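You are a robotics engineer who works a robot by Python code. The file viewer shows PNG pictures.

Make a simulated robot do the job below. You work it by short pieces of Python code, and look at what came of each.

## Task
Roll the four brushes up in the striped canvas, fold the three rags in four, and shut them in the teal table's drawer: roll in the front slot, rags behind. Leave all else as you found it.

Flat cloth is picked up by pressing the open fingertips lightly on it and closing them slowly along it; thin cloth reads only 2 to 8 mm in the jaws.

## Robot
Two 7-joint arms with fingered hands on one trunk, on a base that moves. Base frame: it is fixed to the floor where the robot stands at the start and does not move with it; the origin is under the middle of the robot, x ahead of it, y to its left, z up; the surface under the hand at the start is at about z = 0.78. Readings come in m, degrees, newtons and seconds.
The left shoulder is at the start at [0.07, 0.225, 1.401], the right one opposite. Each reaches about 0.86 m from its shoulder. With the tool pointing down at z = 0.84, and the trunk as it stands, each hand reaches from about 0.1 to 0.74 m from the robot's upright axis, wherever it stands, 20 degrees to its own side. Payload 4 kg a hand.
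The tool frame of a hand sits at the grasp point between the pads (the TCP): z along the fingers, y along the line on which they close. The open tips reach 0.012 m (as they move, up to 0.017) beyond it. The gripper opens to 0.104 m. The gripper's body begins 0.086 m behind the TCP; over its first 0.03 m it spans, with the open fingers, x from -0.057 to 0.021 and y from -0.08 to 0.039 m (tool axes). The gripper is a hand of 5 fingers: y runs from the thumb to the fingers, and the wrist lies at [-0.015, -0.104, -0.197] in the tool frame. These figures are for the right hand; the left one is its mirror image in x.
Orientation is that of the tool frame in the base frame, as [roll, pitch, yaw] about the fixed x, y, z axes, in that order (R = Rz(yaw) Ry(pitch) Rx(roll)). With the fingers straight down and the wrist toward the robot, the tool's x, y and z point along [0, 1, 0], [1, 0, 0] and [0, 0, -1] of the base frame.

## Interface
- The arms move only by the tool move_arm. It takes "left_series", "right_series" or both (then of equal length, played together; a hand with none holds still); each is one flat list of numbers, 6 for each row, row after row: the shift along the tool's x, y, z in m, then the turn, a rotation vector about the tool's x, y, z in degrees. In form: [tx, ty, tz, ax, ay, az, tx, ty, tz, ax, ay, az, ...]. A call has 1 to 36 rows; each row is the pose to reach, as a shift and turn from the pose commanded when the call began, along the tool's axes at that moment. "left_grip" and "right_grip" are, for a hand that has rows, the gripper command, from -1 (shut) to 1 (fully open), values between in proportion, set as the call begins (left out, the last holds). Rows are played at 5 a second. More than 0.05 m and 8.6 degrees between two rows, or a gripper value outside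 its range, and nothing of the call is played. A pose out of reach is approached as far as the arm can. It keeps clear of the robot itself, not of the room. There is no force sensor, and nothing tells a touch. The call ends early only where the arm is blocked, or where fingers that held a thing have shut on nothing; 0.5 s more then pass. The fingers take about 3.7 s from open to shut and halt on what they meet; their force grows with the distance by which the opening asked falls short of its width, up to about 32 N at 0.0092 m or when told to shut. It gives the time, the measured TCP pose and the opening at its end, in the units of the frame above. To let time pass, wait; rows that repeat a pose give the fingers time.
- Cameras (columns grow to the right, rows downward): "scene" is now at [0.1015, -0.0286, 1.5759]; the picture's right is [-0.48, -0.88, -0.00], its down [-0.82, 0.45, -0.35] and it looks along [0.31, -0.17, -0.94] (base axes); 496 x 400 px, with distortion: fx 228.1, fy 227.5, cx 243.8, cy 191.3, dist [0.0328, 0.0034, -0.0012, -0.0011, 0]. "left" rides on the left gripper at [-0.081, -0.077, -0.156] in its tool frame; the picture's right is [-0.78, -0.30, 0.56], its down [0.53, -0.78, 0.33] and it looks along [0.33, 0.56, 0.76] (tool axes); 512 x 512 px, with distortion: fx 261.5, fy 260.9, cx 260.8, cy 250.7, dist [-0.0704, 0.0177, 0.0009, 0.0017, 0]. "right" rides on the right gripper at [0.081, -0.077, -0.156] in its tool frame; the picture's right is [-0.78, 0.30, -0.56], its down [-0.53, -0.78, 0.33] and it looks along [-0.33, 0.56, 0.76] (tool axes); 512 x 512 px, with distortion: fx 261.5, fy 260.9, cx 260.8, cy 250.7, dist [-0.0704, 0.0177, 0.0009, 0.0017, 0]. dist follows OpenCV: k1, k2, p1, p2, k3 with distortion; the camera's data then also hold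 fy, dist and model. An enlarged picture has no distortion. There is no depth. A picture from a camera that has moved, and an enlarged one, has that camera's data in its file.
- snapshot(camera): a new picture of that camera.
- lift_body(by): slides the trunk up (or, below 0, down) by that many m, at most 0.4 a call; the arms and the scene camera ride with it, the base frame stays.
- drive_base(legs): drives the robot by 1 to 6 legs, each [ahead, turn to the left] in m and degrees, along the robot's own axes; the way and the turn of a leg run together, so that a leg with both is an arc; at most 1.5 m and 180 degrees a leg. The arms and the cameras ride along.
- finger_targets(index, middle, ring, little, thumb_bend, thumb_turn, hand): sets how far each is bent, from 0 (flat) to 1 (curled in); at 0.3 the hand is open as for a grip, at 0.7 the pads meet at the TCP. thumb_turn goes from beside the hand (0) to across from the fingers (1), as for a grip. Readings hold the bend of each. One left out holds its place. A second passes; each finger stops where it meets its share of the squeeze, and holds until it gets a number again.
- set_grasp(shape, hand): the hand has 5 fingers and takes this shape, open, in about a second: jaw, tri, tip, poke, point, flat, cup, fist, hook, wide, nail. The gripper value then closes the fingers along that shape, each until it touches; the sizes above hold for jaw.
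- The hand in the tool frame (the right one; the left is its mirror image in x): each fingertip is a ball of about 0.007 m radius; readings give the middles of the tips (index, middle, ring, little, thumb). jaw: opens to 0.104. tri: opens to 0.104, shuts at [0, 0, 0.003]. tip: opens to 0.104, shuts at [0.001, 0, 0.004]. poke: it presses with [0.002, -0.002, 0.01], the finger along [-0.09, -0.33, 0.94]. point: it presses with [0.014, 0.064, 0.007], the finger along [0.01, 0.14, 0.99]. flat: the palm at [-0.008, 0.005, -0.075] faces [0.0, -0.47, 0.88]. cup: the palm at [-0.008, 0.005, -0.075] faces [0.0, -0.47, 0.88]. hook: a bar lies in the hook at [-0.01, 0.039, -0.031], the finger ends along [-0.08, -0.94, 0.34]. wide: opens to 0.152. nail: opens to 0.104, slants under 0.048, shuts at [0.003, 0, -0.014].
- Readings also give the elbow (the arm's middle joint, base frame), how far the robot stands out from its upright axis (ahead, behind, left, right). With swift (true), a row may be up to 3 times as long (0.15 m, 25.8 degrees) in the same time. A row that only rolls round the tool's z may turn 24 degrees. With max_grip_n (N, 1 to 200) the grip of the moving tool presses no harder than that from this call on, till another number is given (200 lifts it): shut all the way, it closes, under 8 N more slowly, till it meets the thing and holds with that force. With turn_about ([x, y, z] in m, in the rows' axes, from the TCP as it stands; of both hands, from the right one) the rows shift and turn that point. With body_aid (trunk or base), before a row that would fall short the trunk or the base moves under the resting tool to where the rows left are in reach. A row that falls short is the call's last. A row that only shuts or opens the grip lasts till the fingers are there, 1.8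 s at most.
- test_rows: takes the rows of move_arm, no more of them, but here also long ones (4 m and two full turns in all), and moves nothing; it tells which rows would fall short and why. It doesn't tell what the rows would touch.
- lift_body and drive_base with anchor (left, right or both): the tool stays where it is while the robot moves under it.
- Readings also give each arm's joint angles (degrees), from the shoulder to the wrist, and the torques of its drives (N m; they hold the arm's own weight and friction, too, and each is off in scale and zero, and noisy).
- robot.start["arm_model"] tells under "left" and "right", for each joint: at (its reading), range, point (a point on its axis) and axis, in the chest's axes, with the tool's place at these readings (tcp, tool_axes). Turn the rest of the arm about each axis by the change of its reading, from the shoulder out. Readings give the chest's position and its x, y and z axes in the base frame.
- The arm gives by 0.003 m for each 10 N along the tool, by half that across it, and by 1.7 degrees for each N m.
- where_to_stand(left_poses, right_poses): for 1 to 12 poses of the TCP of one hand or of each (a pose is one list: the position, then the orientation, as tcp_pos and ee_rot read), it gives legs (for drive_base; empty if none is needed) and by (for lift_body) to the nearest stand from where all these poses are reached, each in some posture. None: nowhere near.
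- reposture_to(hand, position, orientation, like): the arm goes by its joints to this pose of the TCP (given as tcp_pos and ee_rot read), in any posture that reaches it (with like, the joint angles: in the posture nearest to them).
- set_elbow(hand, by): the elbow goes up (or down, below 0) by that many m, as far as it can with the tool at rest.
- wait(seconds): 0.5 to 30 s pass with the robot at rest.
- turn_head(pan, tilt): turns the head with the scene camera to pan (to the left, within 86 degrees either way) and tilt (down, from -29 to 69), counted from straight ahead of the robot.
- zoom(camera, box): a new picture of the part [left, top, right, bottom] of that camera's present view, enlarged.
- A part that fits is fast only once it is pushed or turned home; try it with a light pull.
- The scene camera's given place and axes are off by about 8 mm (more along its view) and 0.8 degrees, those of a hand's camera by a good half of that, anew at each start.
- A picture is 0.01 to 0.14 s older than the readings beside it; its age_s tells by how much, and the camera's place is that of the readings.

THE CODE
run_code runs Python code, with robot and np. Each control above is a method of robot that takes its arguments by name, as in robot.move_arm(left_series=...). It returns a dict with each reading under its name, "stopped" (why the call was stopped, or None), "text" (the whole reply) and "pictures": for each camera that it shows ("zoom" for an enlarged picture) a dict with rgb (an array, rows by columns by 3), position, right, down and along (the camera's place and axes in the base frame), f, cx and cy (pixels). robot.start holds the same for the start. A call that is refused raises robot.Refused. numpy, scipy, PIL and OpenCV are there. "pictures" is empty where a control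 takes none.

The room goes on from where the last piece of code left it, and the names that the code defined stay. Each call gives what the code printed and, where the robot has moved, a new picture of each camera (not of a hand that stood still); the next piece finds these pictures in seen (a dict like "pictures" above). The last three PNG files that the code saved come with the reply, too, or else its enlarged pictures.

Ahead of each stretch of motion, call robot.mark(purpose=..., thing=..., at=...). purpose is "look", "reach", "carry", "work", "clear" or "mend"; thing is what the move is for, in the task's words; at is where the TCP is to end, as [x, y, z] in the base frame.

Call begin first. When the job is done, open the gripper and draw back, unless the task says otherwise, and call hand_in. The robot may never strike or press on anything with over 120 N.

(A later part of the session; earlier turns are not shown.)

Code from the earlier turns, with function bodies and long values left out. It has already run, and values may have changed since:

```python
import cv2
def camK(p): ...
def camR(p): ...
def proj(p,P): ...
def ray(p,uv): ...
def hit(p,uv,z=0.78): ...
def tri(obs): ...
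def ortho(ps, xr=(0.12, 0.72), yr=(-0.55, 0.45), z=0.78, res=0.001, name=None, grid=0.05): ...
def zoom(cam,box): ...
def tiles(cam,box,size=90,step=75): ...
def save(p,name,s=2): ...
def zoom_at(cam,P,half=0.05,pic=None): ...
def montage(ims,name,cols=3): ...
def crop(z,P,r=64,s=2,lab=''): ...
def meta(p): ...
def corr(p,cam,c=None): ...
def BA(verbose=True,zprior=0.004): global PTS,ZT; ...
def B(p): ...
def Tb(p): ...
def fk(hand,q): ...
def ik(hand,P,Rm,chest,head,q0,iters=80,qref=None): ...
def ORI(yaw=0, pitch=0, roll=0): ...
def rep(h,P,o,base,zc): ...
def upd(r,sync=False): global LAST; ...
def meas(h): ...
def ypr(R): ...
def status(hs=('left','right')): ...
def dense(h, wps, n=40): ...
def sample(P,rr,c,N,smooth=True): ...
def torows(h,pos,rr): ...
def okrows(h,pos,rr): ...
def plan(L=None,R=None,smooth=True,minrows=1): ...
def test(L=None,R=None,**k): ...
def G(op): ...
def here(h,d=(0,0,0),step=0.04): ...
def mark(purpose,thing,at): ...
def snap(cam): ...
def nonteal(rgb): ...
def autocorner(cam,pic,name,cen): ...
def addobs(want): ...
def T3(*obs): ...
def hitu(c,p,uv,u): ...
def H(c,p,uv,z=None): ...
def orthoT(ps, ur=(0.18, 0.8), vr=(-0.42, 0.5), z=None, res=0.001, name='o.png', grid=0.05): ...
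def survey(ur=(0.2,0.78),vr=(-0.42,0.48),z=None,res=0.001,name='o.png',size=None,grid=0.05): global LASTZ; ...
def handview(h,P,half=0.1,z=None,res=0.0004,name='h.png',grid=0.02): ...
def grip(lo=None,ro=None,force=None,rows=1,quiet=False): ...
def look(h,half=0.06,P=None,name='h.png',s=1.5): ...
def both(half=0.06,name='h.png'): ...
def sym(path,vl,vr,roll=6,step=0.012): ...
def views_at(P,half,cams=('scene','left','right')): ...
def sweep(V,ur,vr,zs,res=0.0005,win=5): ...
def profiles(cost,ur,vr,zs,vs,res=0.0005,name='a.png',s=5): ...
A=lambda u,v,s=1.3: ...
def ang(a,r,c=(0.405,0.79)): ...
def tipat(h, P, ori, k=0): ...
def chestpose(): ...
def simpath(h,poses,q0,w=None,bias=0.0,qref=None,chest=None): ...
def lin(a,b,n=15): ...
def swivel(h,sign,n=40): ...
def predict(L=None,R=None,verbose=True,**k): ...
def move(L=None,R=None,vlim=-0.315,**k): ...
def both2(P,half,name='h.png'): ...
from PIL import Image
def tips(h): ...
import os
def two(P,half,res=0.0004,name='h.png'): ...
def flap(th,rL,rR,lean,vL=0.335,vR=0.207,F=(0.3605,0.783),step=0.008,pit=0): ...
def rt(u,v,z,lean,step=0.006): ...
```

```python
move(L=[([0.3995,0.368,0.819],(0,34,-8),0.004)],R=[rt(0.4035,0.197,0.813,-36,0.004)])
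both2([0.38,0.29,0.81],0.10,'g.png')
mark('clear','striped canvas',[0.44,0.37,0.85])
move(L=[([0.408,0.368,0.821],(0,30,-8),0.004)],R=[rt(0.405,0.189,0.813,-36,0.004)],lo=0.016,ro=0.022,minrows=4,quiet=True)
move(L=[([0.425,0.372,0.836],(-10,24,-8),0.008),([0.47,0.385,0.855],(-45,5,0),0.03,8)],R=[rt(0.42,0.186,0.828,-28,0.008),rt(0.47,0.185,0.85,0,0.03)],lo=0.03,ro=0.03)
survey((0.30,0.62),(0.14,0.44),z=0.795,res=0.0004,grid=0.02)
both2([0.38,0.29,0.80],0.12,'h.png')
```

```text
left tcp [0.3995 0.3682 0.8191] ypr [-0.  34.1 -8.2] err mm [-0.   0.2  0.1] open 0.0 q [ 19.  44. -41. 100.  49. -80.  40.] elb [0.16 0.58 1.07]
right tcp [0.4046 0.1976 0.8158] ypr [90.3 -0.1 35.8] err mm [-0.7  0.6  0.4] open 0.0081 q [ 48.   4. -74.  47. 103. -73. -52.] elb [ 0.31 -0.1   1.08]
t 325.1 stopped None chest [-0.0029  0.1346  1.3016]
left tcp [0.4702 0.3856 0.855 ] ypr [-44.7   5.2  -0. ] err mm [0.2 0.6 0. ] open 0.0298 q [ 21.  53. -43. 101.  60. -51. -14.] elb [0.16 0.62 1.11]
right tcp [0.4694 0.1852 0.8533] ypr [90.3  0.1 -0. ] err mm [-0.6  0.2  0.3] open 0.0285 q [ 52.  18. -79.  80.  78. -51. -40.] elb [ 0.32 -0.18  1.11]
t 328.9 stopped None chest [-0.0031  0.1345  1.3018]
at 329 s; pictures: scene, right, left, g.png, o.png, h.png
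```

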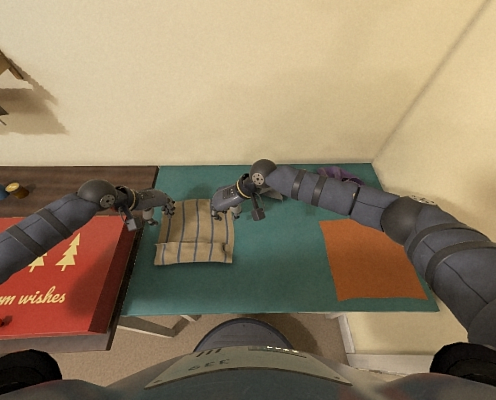

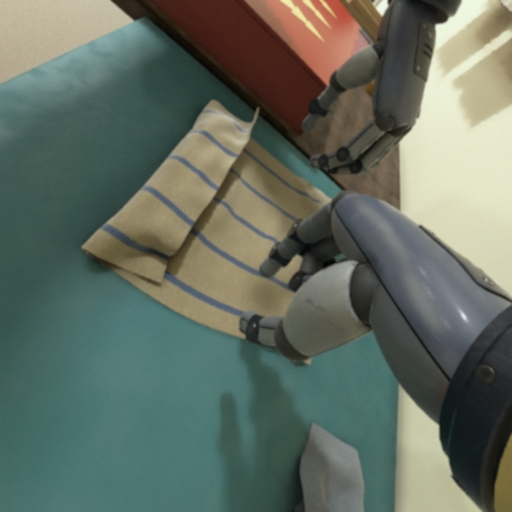

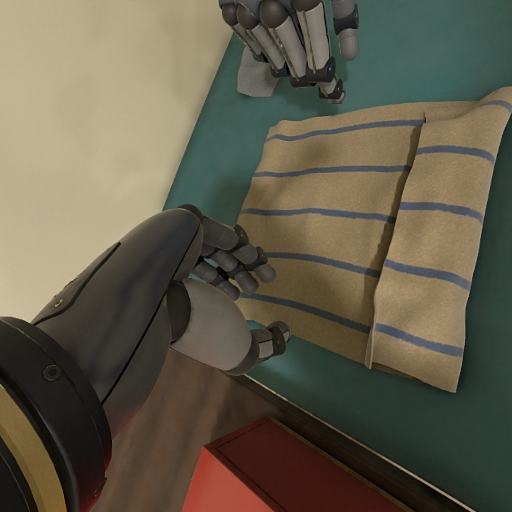

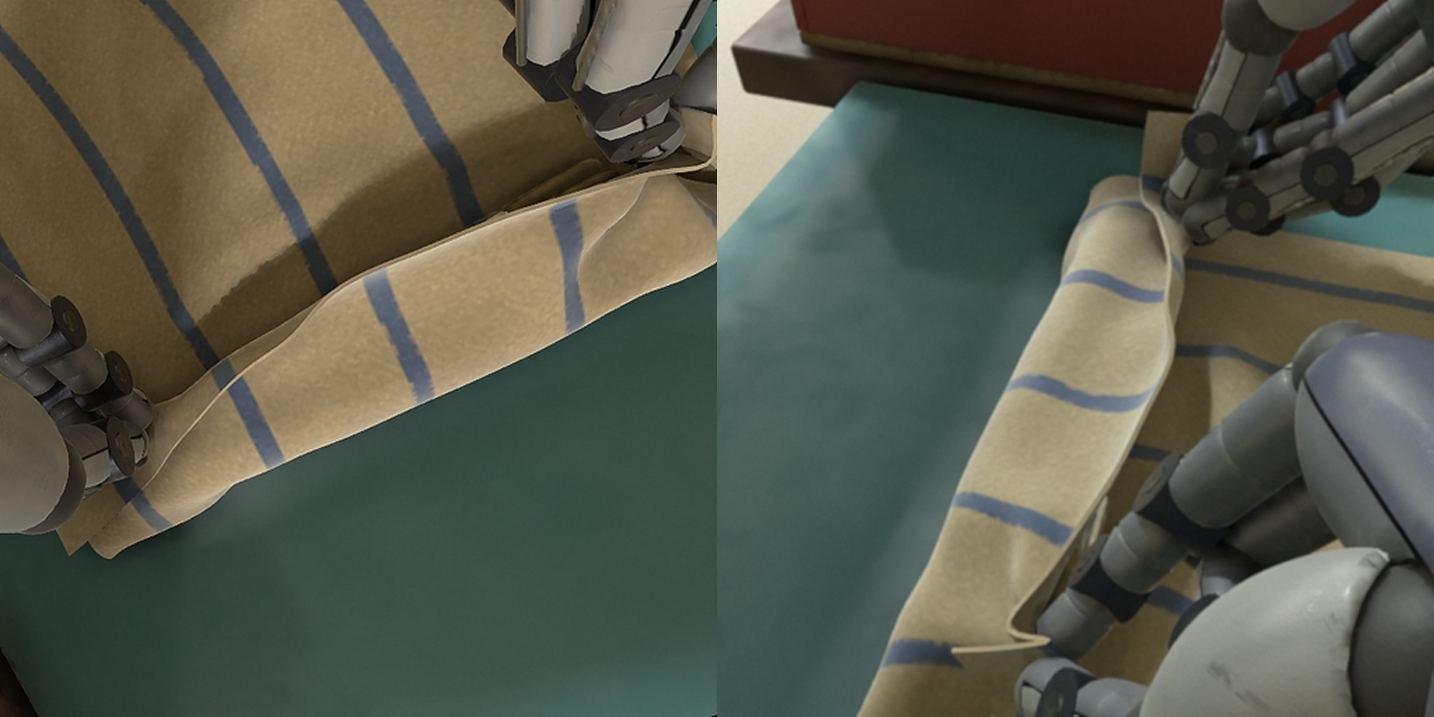

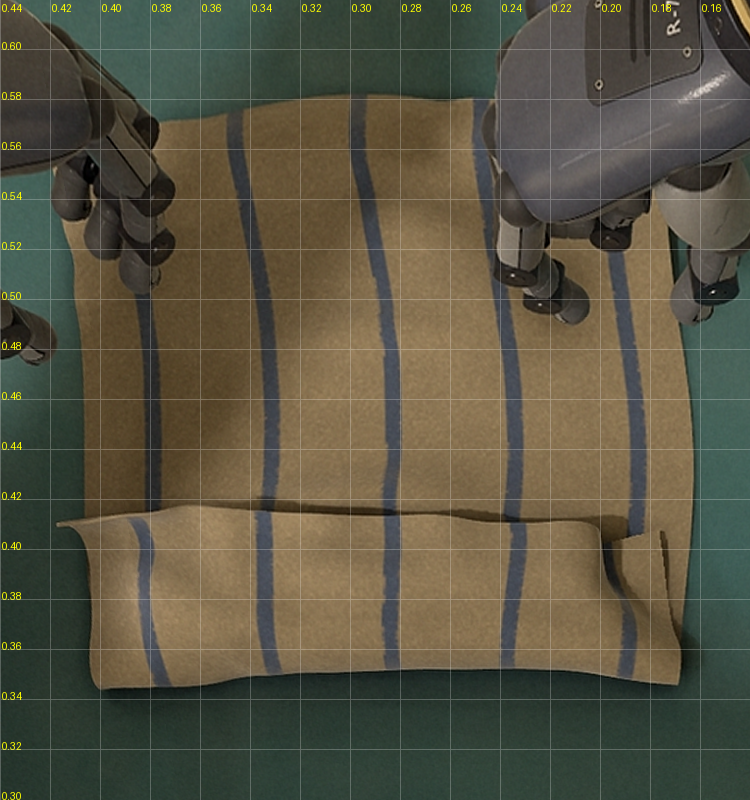

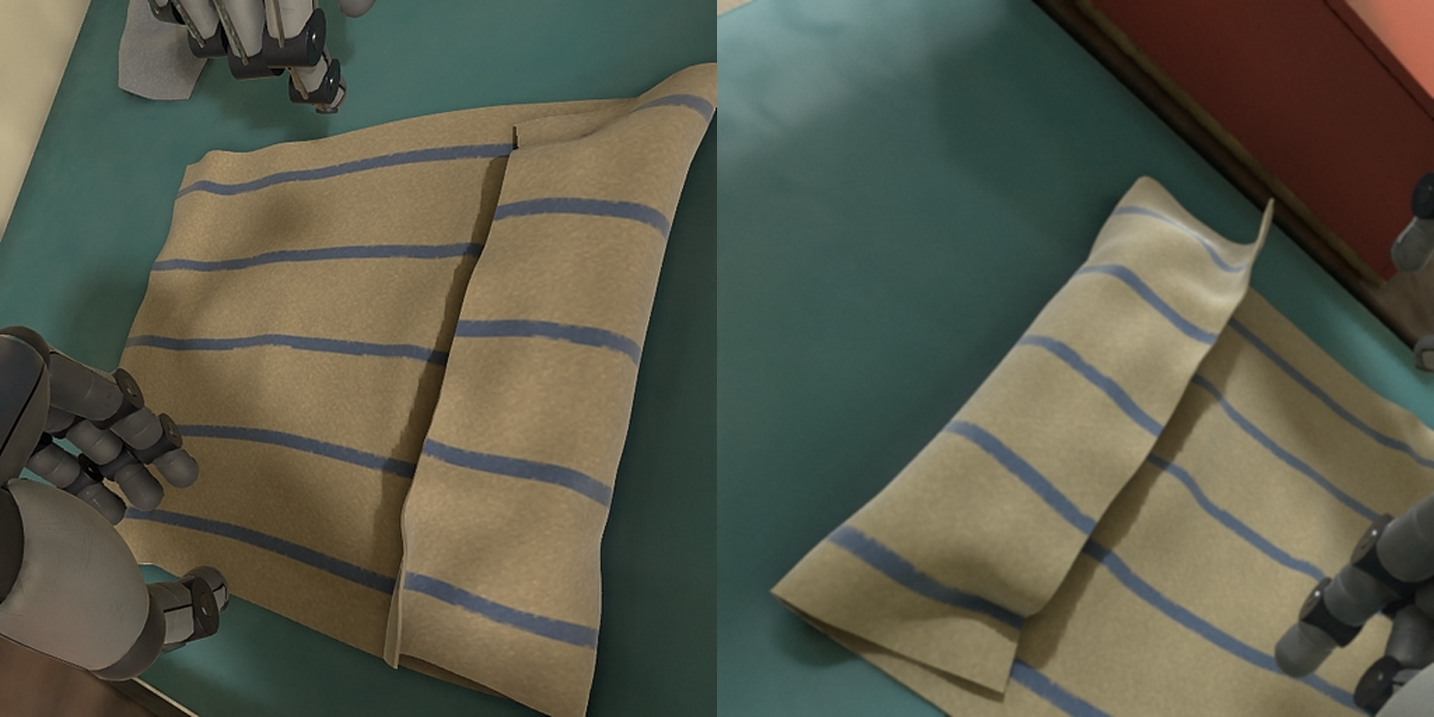

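```python
two([0.55,0.29,0.782],0.15,res=0.0004)
print(Tb(corr(snap('left'),'left')['position']),Tb(corr(snap('right'),'right')['position']))
```

```text
[0.3705 0.3708 1.0191] [0.3906 0.1049 1.0059]
at 329 s; pictures: h.png
```

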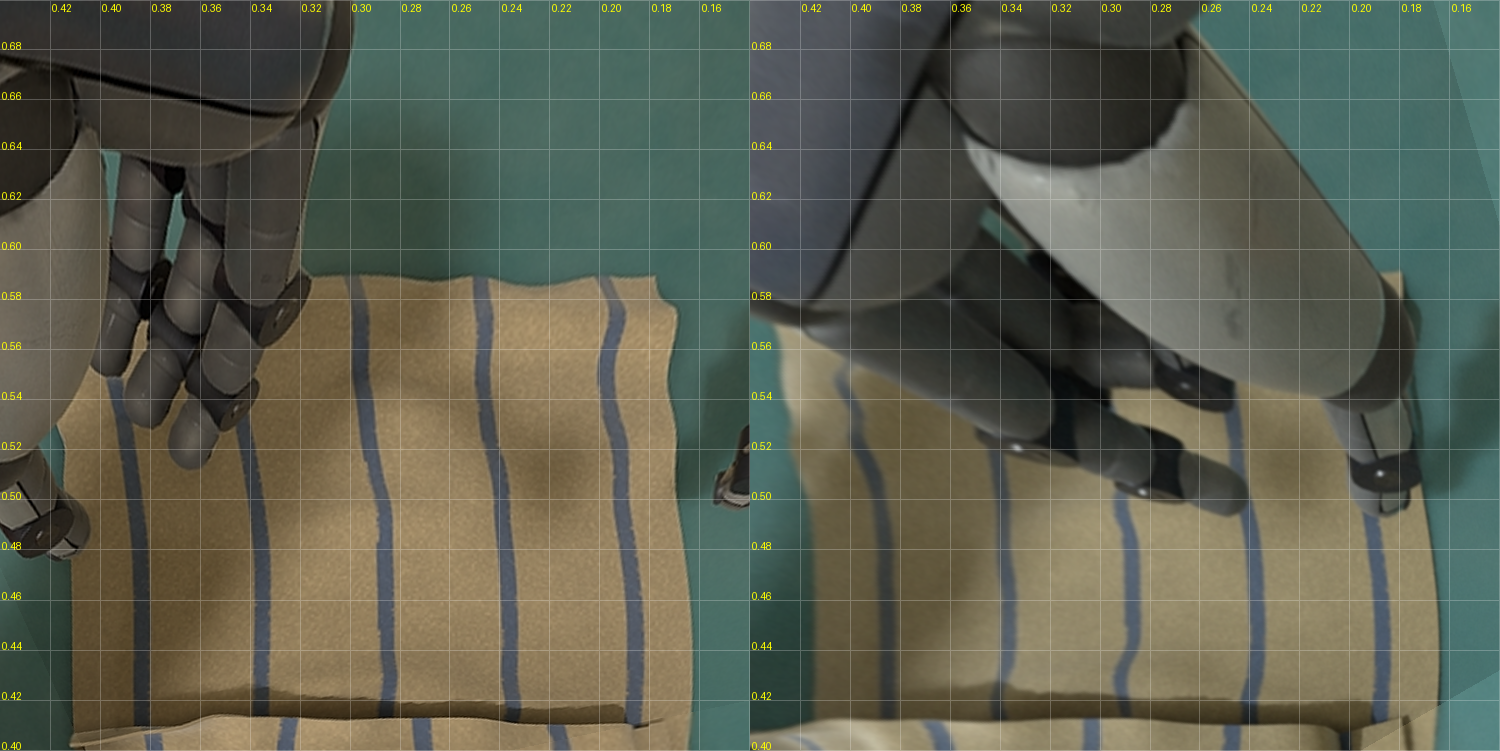

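```python
mark('reach','striped canvas',[0.566,0.392,0.792])
upd(robot.set_grasp(shape='tip',hand='left'))
oL=(-95,-2,8);oR=(90,0,-8)
L=[([0.55,0.392,0.83],(-85,-2,8),0.03),([0.566,0.392,0.807],oL,0.012)]
R=[([0.56,0.205,0.83],oR,0.03),([0.576,0.208,0.807],oR,0.012)]
predict(L,R)
move(L,R,lo=0.036,ro=0.036,minrows=10)
print(tips('left')[[0,4]].round(4),tips('right')[[0,4]].round(4))
def corners(PL,PR,half=0.05,z=0.782,name='h.png'):
    handview('left',[PL[0],PL[1],z],half,res=half/300,name='a.png',grid=0.01 if half<0.06 else 0.02);handview('right',[PR[0],PR[1],z],half,res=half/300,name='b.png',grid=0.01 if half<0.06 else 0.02)
    ims=[np.array(Image.open(n).convert('RGB')) for n in('a.png','b.png')];os.remove('a.png');os.remove('b.png');montage(ims,name,2)
corners((0.57,0.39),(0.575,0.205))
both2([0.57,0.30,0.79],0.14,'g.png')
```

```text
left end q [  42.   33.  -47.   50.   94.  -70. -104.] elbow end [0.27 0.53 1.1 ] v range [0.525 0.613] zmin 1.098 wrist v min 0.461 wrist zmin 1.001
right end q [ 53.   1. -74.  43.  86. -46. -68.] elbow end [ 0.33 -0.08  1.11] v range [-0.17  -0.078] zmin 1.108 wrist v min 0.083 wrist zmin 1.004
left tcp [0.5662 0.3924 0.8073] ypr [-94.8  -2.3   7.7] err mm [0.2 0.4 0.3] open 0.0357 q [  42.   32.  -45.   49.   93.  -71. -104.] elb [0.27 0.52 1.1 ]
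right tcp [0.5754 0.209  0.8073] ypr [90.2  0.  -8.2] err mm [-0.6  1.   0.3] open 0.0353 q [ 53.   1. -74.  43.  86. -46. -68.] elb [ 0.33 -0.08  1.11]
t 332.4 stopped None chest [-0.0029  0.1346  1.3018]
[[0.5652 0.3673 0.8046]
 [0.5689 0.4183 0.8038]] [[0.5756 0.2341 0.8038]
 [0.5762 0.1832 0.8045]]
at 332 s; pictures: scene, right, left, h.png, g.png
```

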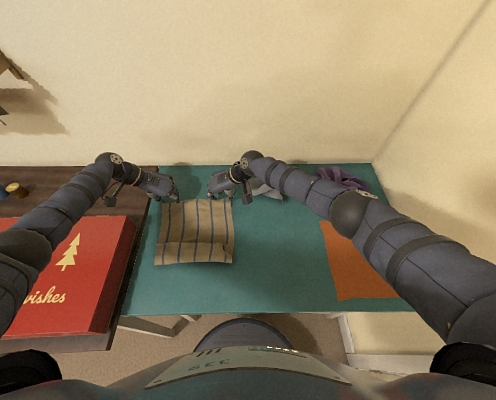

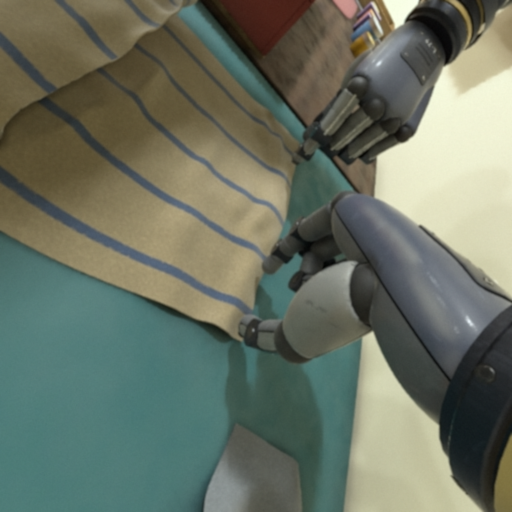

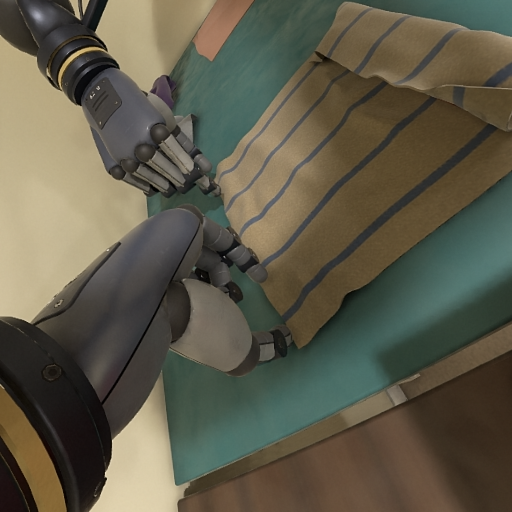

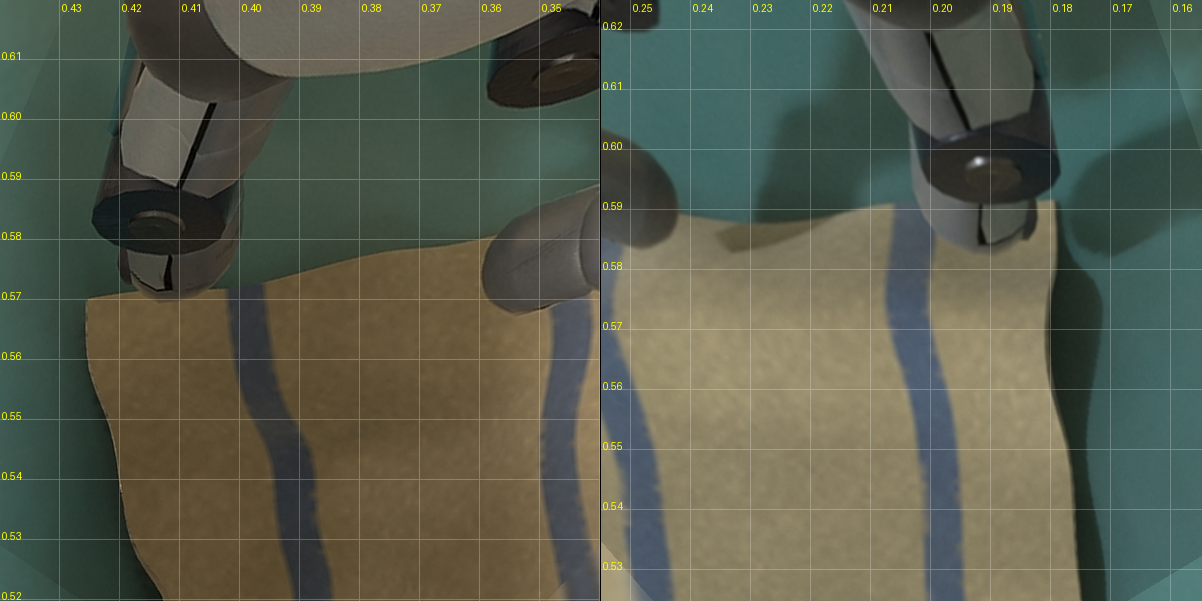

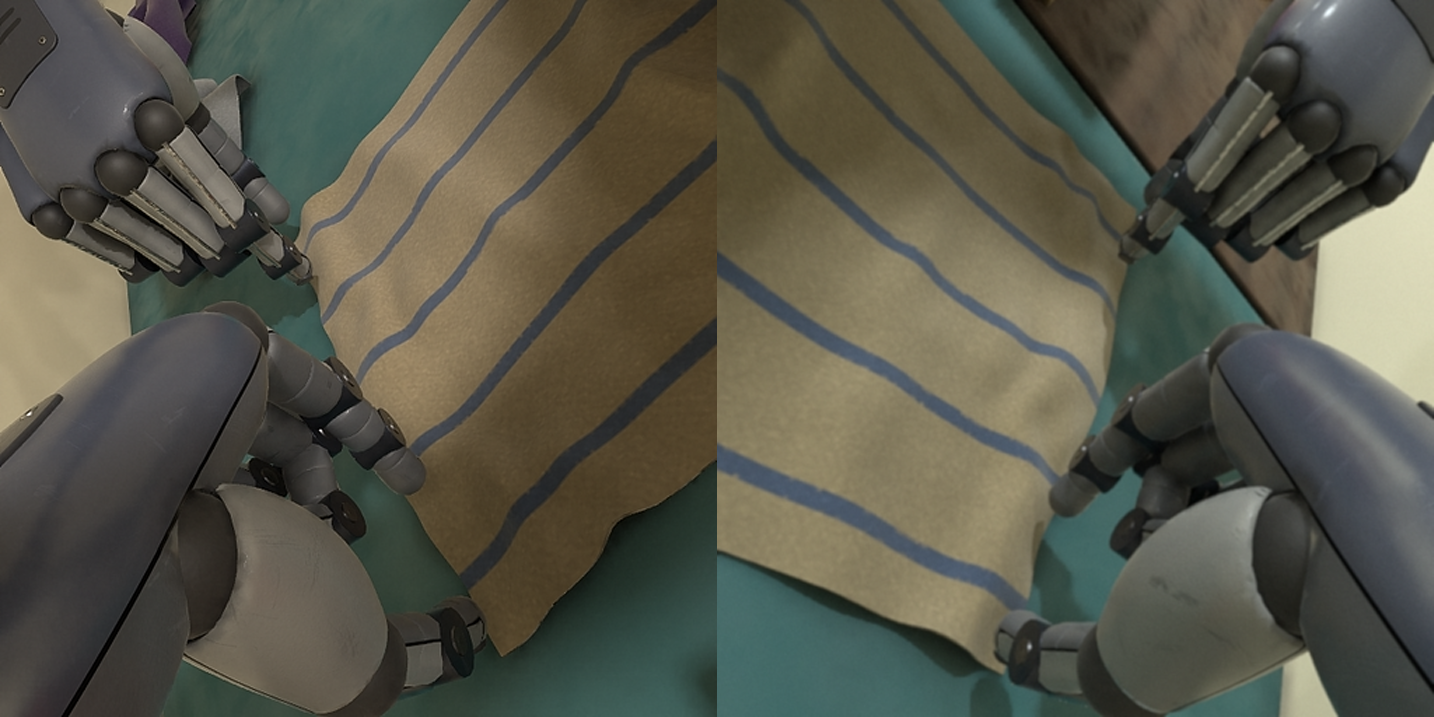

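```python
oL=(-82,-1,8);oR=(90,-0.5,-8)
move(L=[([0.5605,0.390,0.800],oL,0.008),([0.5605,0.390,0.791],oL,0.005)],R=[([0.5765,0.210,0.800],oR,0.008),([0.5765,0.210,0.791],oR,0.005)],quiet=True)
print(tips('left')[[0,4]].round(4),tips('right')[[0,4]].round(4))
mark('work','striped canvas',[0.265,0.29,0.795])
move(L=[([0.5625,0.374,0.791],oL,0.003)],R=[([0.5765,0.226,0.791],oR,0.003)],lo=0,ro=0,force=10,minrows=7)
print(tips('left')[[0,4]].round(4),tips('right')[[0,4]].round(4))
both(0.05)
```

```text
[[0.5653 0.3655 0.7898]
 [0.5576 0.416  0.7902]] [[0.5763 0.2363 0.7896]
 [0.5768 0.1854 0.7899]]
left tcp [0.5626 0.3748 0.7935] ypr [-81.9  -1.    8.2] err mm [0.1 0.8 2.5] open 0.0 q [ 36.  35. -47.  59.  90. -58. -87.] elb [0.24 0.53 1.08]
right tcp [0.5759 0.2258 0.7931] ypr [90.2 -0.3 -8.2] err mm [-0.6 -0.2  2.1] open 0.0 q [ 55.  -4. -81.  34.  96. -42. -74.] elb [ 0.34 -0.05  1.12]
t 335.7 stopped None chest [-0.0041  0.1343  1.3021]
[[0.5639 0.3686 0.7887]
 [0.5625 0.3852 0.7889]] [[0.5745 0.2309 0.7879]
 [0.5762 0.2173 0.7884]]
at 336 s; pictures: scene, right, left, h.png
```

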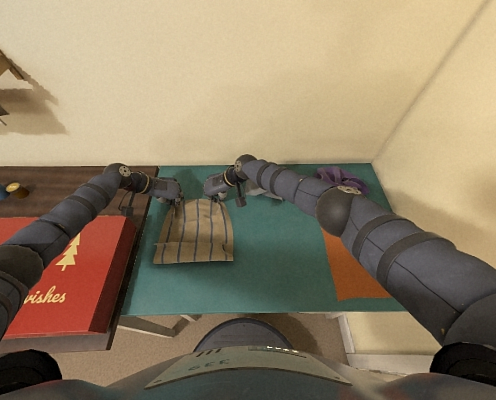

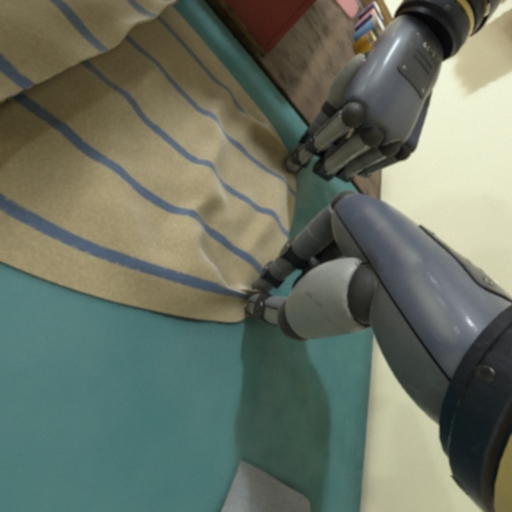

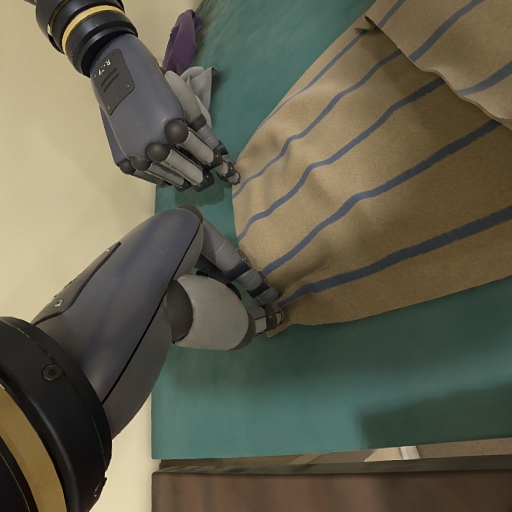

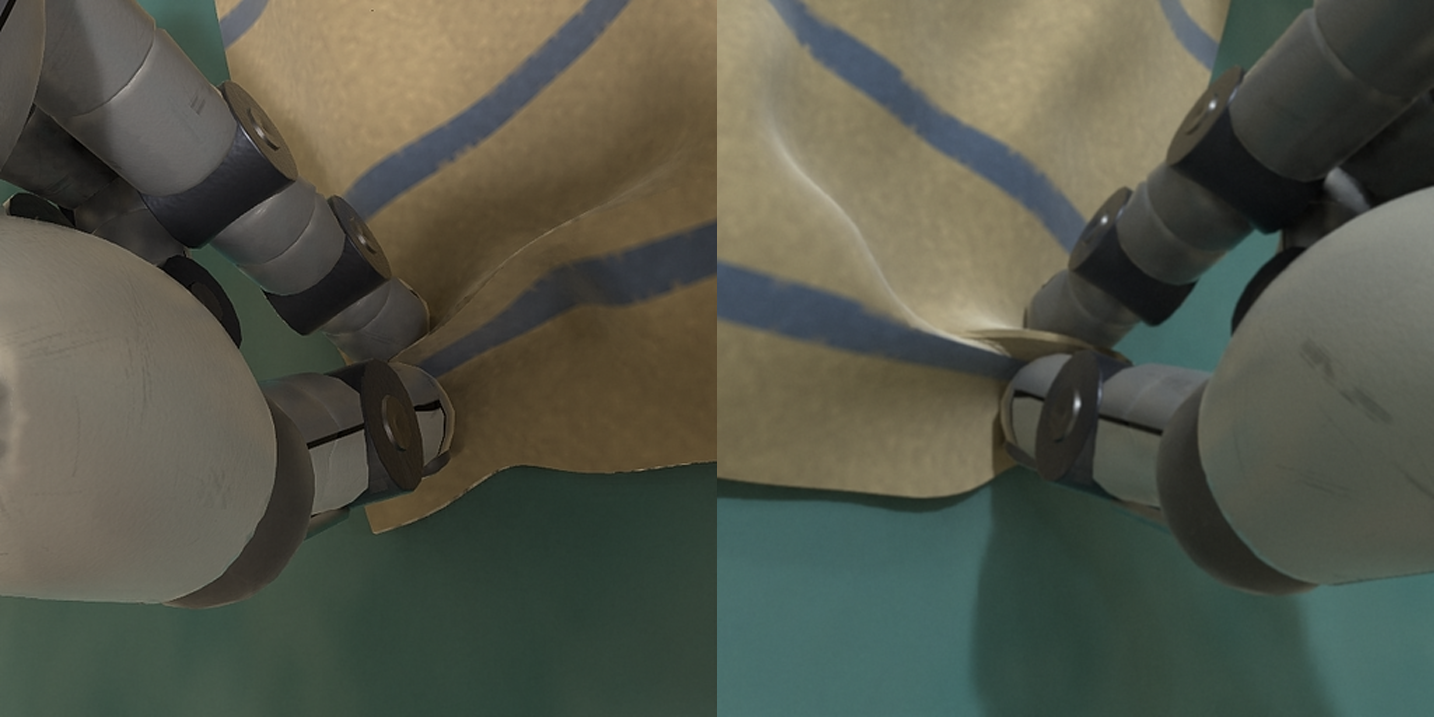

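```python
def pin(h,u,v,z,lean,step=0.02,pit=0):
    s=1 if h=='left' else -1
    return (np.array([u,v,z])+0.0045*np.array([-np.sin(np.radians(lean)),0,np.cos(np.radians(lean))]),(-90*s,pit,s*lean),step)
def tail(th,lean,rL=0.177,rR=0.184,vL=0.368,vR=0.211,step=0.015):
    c,s=np.cos(np.radians(th)),np.sin(np.radians(th))
    return pin('left',0.387+rL*c,vL,0.783+rL*s,lean,step),pin('right',0.393+rR*c,vR,0.783+rR*s,lean,step)
W=[tail(10,8,vL=0.373,vR=0.222,step=0.008),tail(22,10,vL=0.37,vR=0.216),tail(36,13)]
move(L=[w[0] for w in W],R=[w[1] for w in W])
print(tips('left')[[0,4]].round(4),tips('right')[[0,4]].round(4))
both2([0.42,0.29,0.80],0.12,'g.png')
```

```text
left tcp [0.5289 0.3677 0.8912] ypr [-89.8   0.1  12.7] err mm [-0.3 -0.3 -0.2] open 0.0 q [ 35.  47. -45.  86.  88. -62. -77.] elb [0.21 0.59 1.12]
right tcp [0.54   0.2122 0.8964] ypr [ 90.    0.1 -12.8] err mm [-0.9  1.2  0.9] open 0.0 q [ 65.  14. -90.  76.  77. -40. -36.] elb [ 0.36 -0.15  1.16]
t 338.8 stopped None chest [-0.0031  0.1347  1.3012]
[[0.5289 0.3628 0.8861]
 [0.532  0.3772 0.8873]] [[0.539  0.2173 0.8911]
 [0.5412 0.2024 0.8936]]
at 339 s; pictures: scene, right, left, g.png
```

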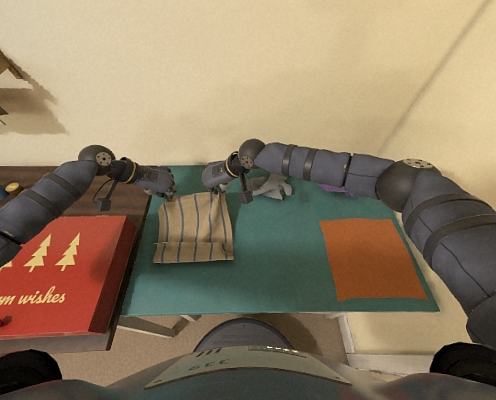

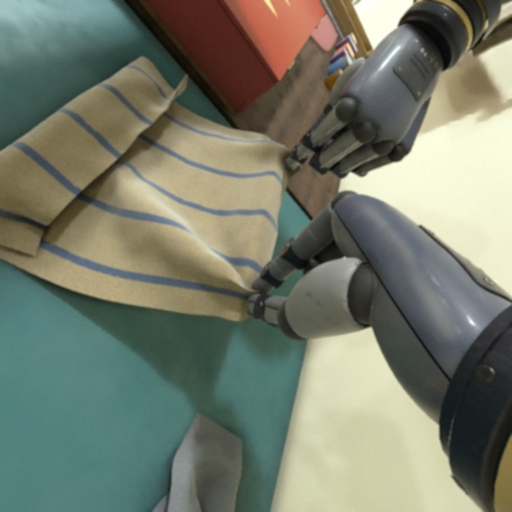

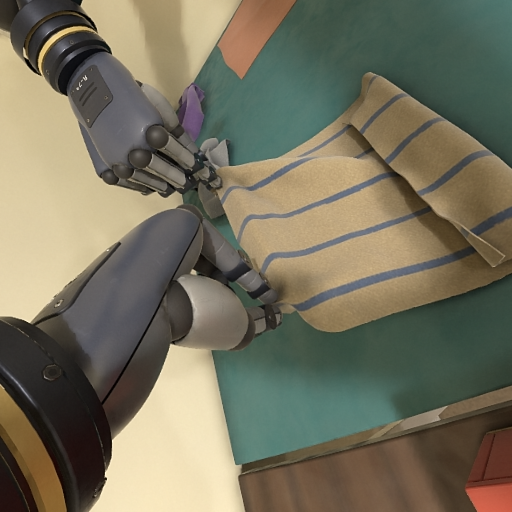

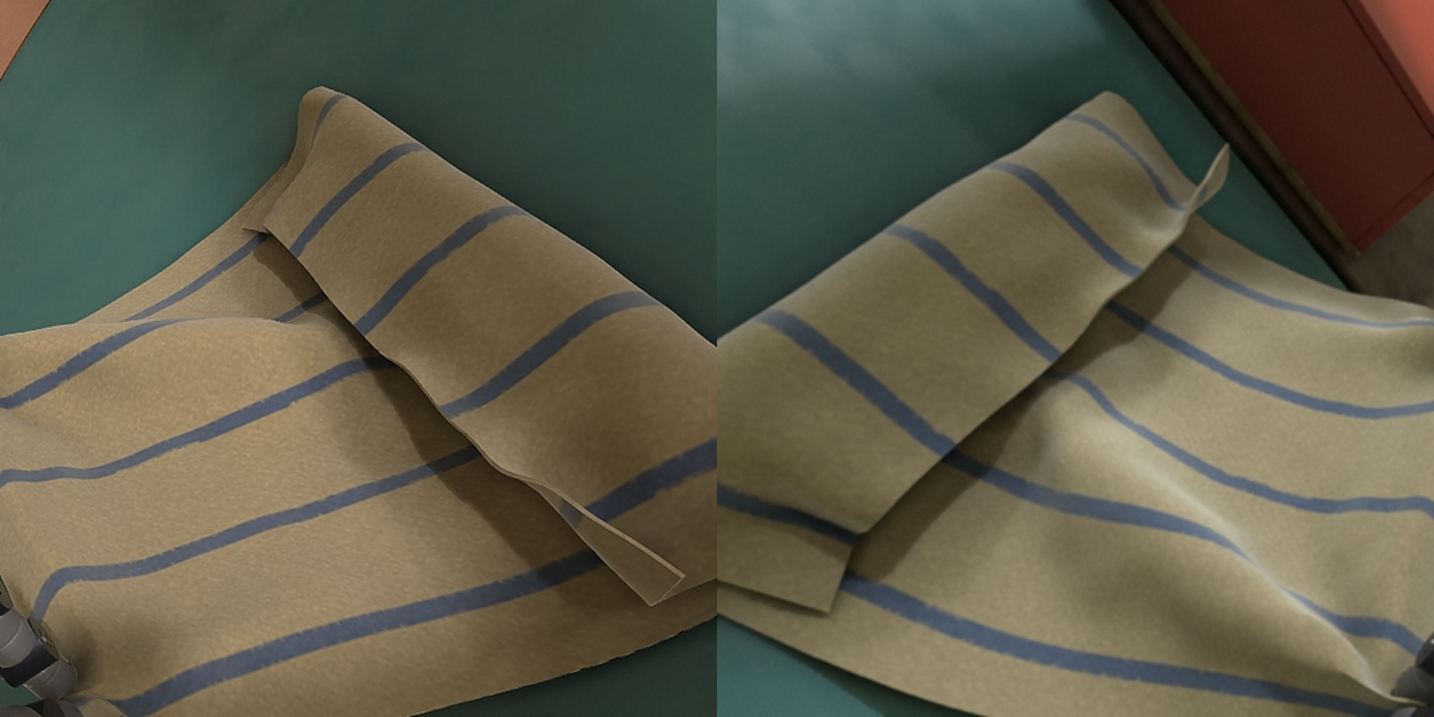

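```python
def tl(u,z,lean,dL=(0,0),dR=(0,0),vL=0.367,vR=0.209,step=0.025):
    return pin('left',u+dL[0],vL,z+dL[1],lean,step),pin('right',u+dR[0],vR,z+dR[1],lean,step)
def about(T,ang,r,lean,dr=0.0035,step=0.025,**k):
    c,s=np.cos(np.radians(ang)),np.sin(np.radians(ang))
    return tl(T[0]+r*c,T[1]+r*s,lean,(-0.003-dr*c,-dr*s),(0.003+dr*c,dr*s),step=step,**k)
W=[about((0.39,0.783),62,0.170,15),about((0.39,0.783),90,0.158,18),about((0.391,0.811),125,0.125,20),about((0.391,0.811),150,0.125,20)]
for e in ([about((0.391,0.811),170,0.15,15)],[about((0.391,0.811),170,0.15,5)],[]):
    test(L=[w[0] for w in W+e],R=[w[1] for w in W+e])
predict(L=[w[0] for w in W+[about((0.391,0.811),170,0.15,15)]],R=[w[1] for w in W+[about((0.391,0.811),170,0.15,15)]])
```

```text
rows 16 every row is in reach
left fingertips at the last pose, as now bent (base frame): [[0.3, 0.316, 0.835], [0.295, 0.325, 0.897], [0.309, 0.325, 0.909], [0.319, 0.324, 0.917], [0.305, 0.329, 0.837]]
right fingertips at the last pose, as now bent (base frame): [[0.273, 0.17, 0.837], [0.266, 0.164, 0.901], [0.279, 0.16, 0.911], [0.289, 0.157, 0.919], [0.273, 0.156, 0.84]]
rows 16 every row is in reach
left fingertips at the last pose, as now bent (base frame): [[0.3, 0.316, 0.836], [0.306, 0.323, 0.897], [0.321, 0.323, 0.907], [0.333, 0.322, 0.913], [0.305, 0.329, 0.837]]
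right fingertips at the last pose, as now bent (base frame): [[0.273, 0.17, 0.837], [0.277, 0.162, 0.901], [0.292, 0.158, 0.909], [0.303, 0.155, 0.915], [0.273, 0.156, 0.84]]
rows 13 every row is in reach
left fingertips at the last pose, as now bent (base frame): [[0.339, 0.309, 0.871], [0.329, 0.319, 0.931], [0.341, 0.319, 0.944], [0.351, 0.319, 0.953], [0.343, 0.323, 0.873]]
right fingertips at the last pose, as now bent (base frame): [[0.312, 0.163, 0.874], [0.3, 0.158, 0.937], [0.312, 0.154, 0.949], [0.322, 0.152, 0.958], [0.312, 0.149, 0.877]]
left end q [ -9.  79. -51. 127.  60. -19. -55.] elbow end [0.07 0.68 1.22] v range [0.597 0.685] zmin 1.119 wrist v min 0.471 wrist zmin 1.035
right end q [  41.   22. -103.  120.   10.  -56.   16.] elbow end [ 0.27 -0.2   1.06] v range [-0.206 -0.161] zmin 1.061 wrist v min 0.104 wrist zmin 1.036
at 339 s; pictures: scene
```

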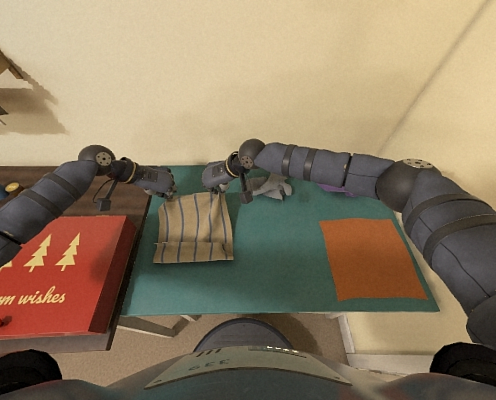

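```python
move(L=[w[0] for w in W[:2]],R=[w[1] for w in W[:2]])
both2([0.40,0.29,0.81],0.13,'g.png')
survey((0.30,0.48),(0.14,0.44),z=0.80,res=0.0003,grid=0.02)
```

```text
left tcp [0.3855 0.3667 0.9421] ypr [-89.8  -0.1  17.7] err mm [-0.1 -0.3  0.3] open 0.0 q [ 15.  73. -41. 124.  84. -43. -62.] elb [0.11 0.67 1.2 ]
right tcp [0.3917 0.2099 0.9491] ypr [ 89.9   0.  -18.1] err mm [0.1 0.9 0.3] open 0.0 q [ 62.  24. -92. 115.  41. -53.   3.] elb [ 0.34 -0.2   1.15]
t 341.2 stopped None chest [-0.0026  0.1348  1.3018]
at 342 s; pictures: scene, right, left, g.png, o.png
```

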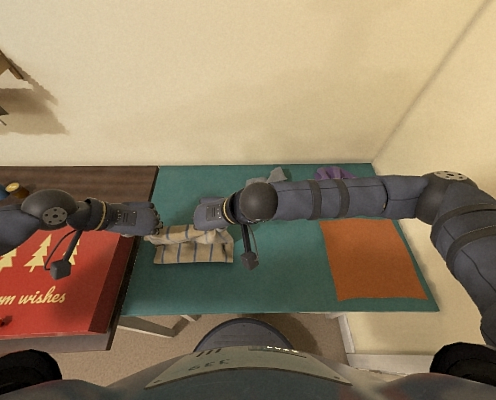

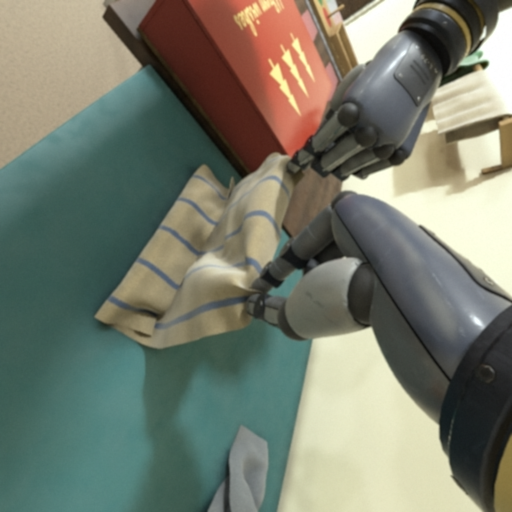

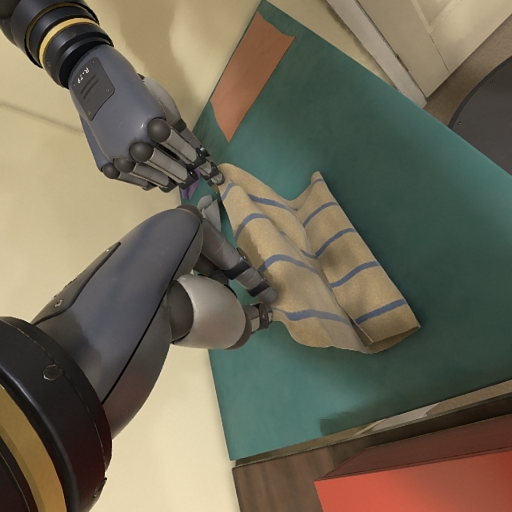

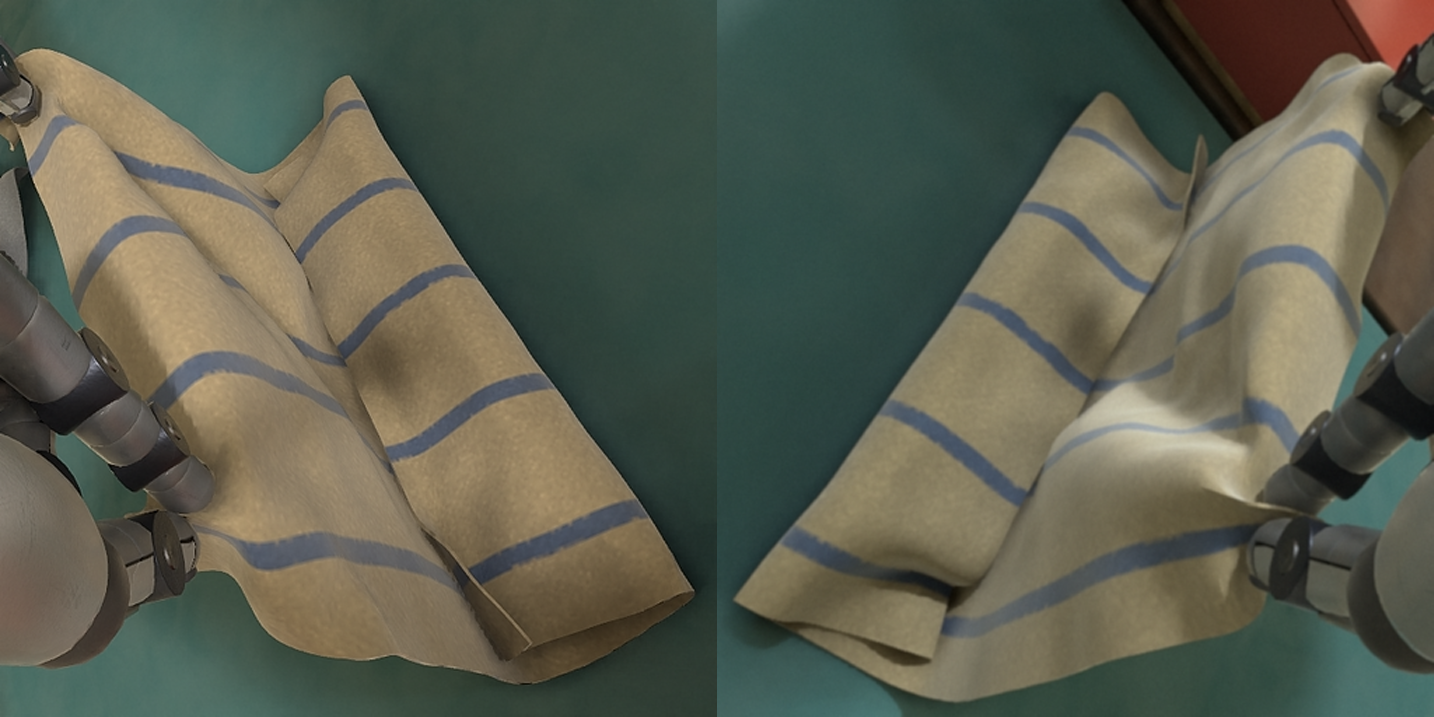

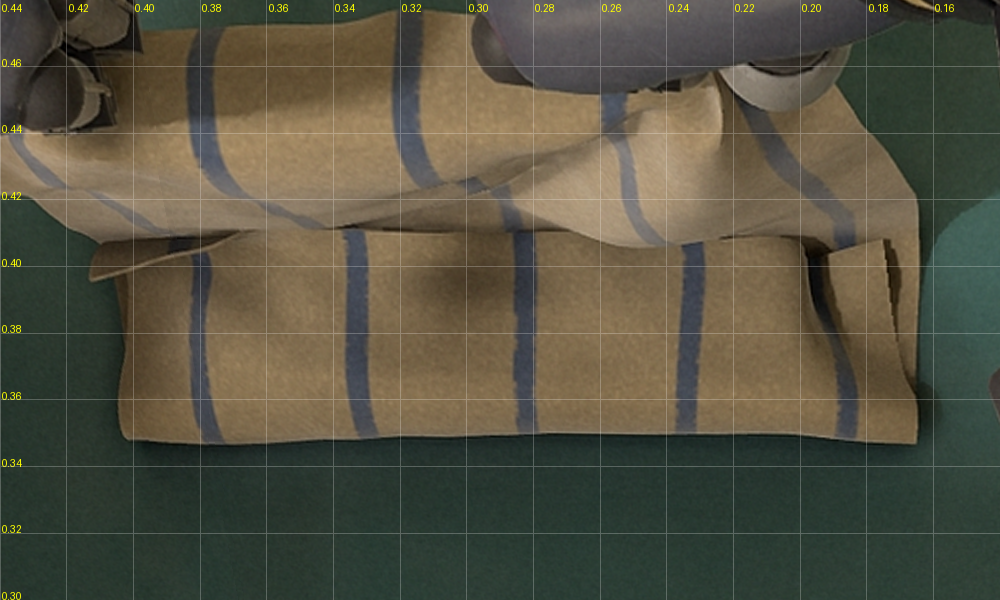

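```python
W2=[about((0.391,0.811),120,0.128,20,step=0.02),about((0.391,0.811),145,0.130,20,step=0.02),about((0.391,0.811),163,0.133,18,step=0.015)]
move(L=[w[0] for w in W2],R=[w[1] for w in W2])
both2([0.36,0.29,0.80],0.14,'g.png')
survey((0.26,0.48),(0.14,0.44),z=0.80,res=0.0003,grid=0.02)
```

```text
left tcp [0.2623 0.3668 0.8527] ypr [-89.7  -0.2  18.1] err mm [-0.4 -0.2 -0.4] open 0.0 q [ -6.  79. -51. 128.  58. -18. -53.] elb [0.07 0.68 1.23]
right tcp [0.2615 0.209  0.8552] ypr [ 90.    0.2 -18.3] err mm [-0.5 -0.   0. ] open 0.0 q [  42.   22. -102.  120.   10.  -58.   15.] elb [ 0.27 -0.2   1.07]
t 344.1 stopped None chest [-0.003   0.1346  1.3016]
at 344 s; pictures: scene, right, left, g.png, o.png
```

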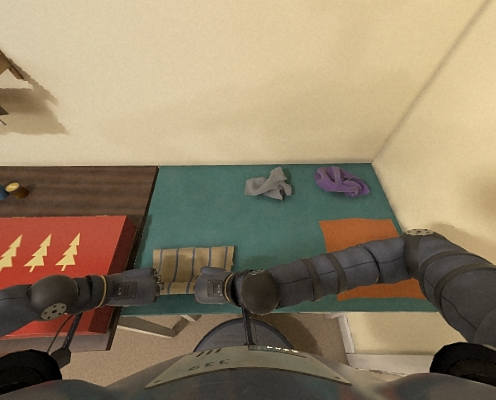

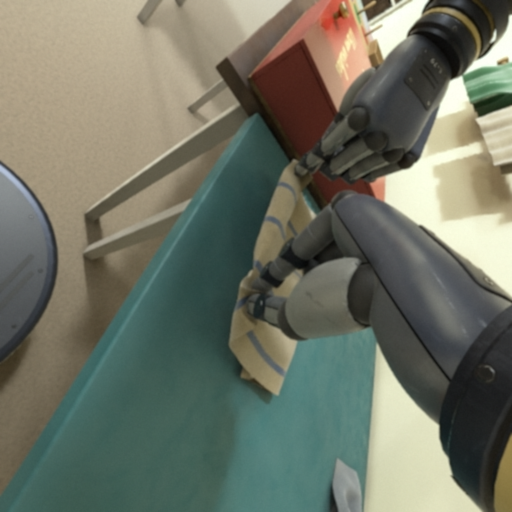

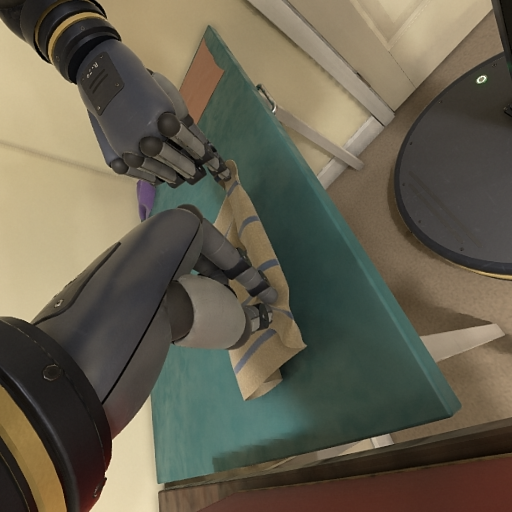

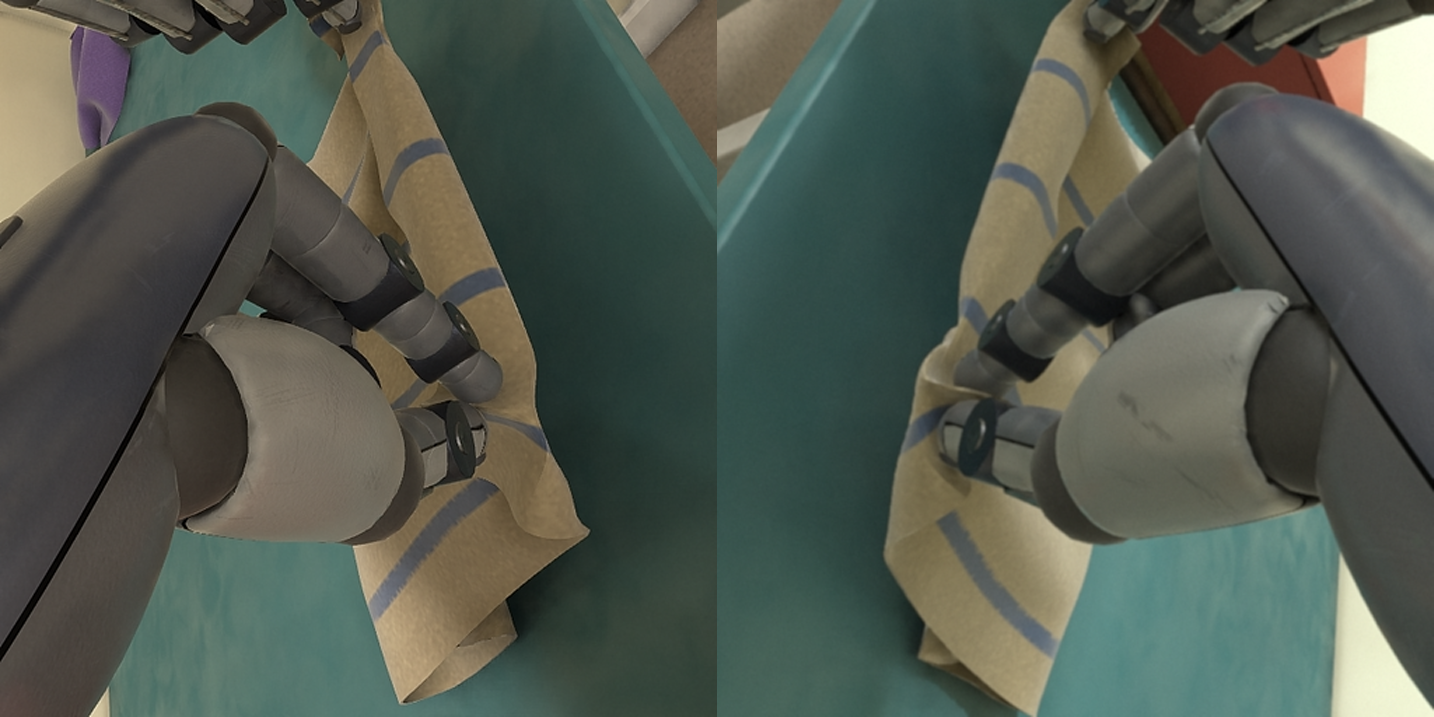

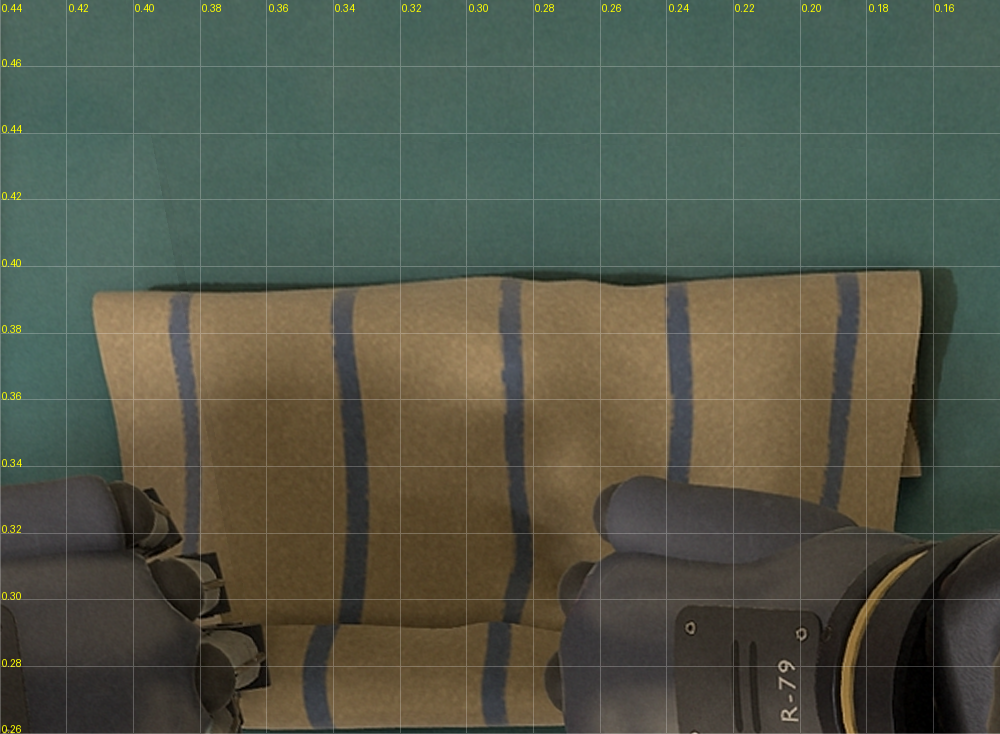

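```python
ims=[look('left',0.05,P=[0.365,0.40,0.795],name=None)['rgb'],look('right',0.05,P=[0.365,0.17,0.795],name=None)['rgb']]
montage([cv2.resize(i,None,fx=1.4,fy=1.4,interpolation=cv2.INTER_CUBIC) for i in ims],'g.png',2)
```

```text
at 344 s; pictures: g.png
```

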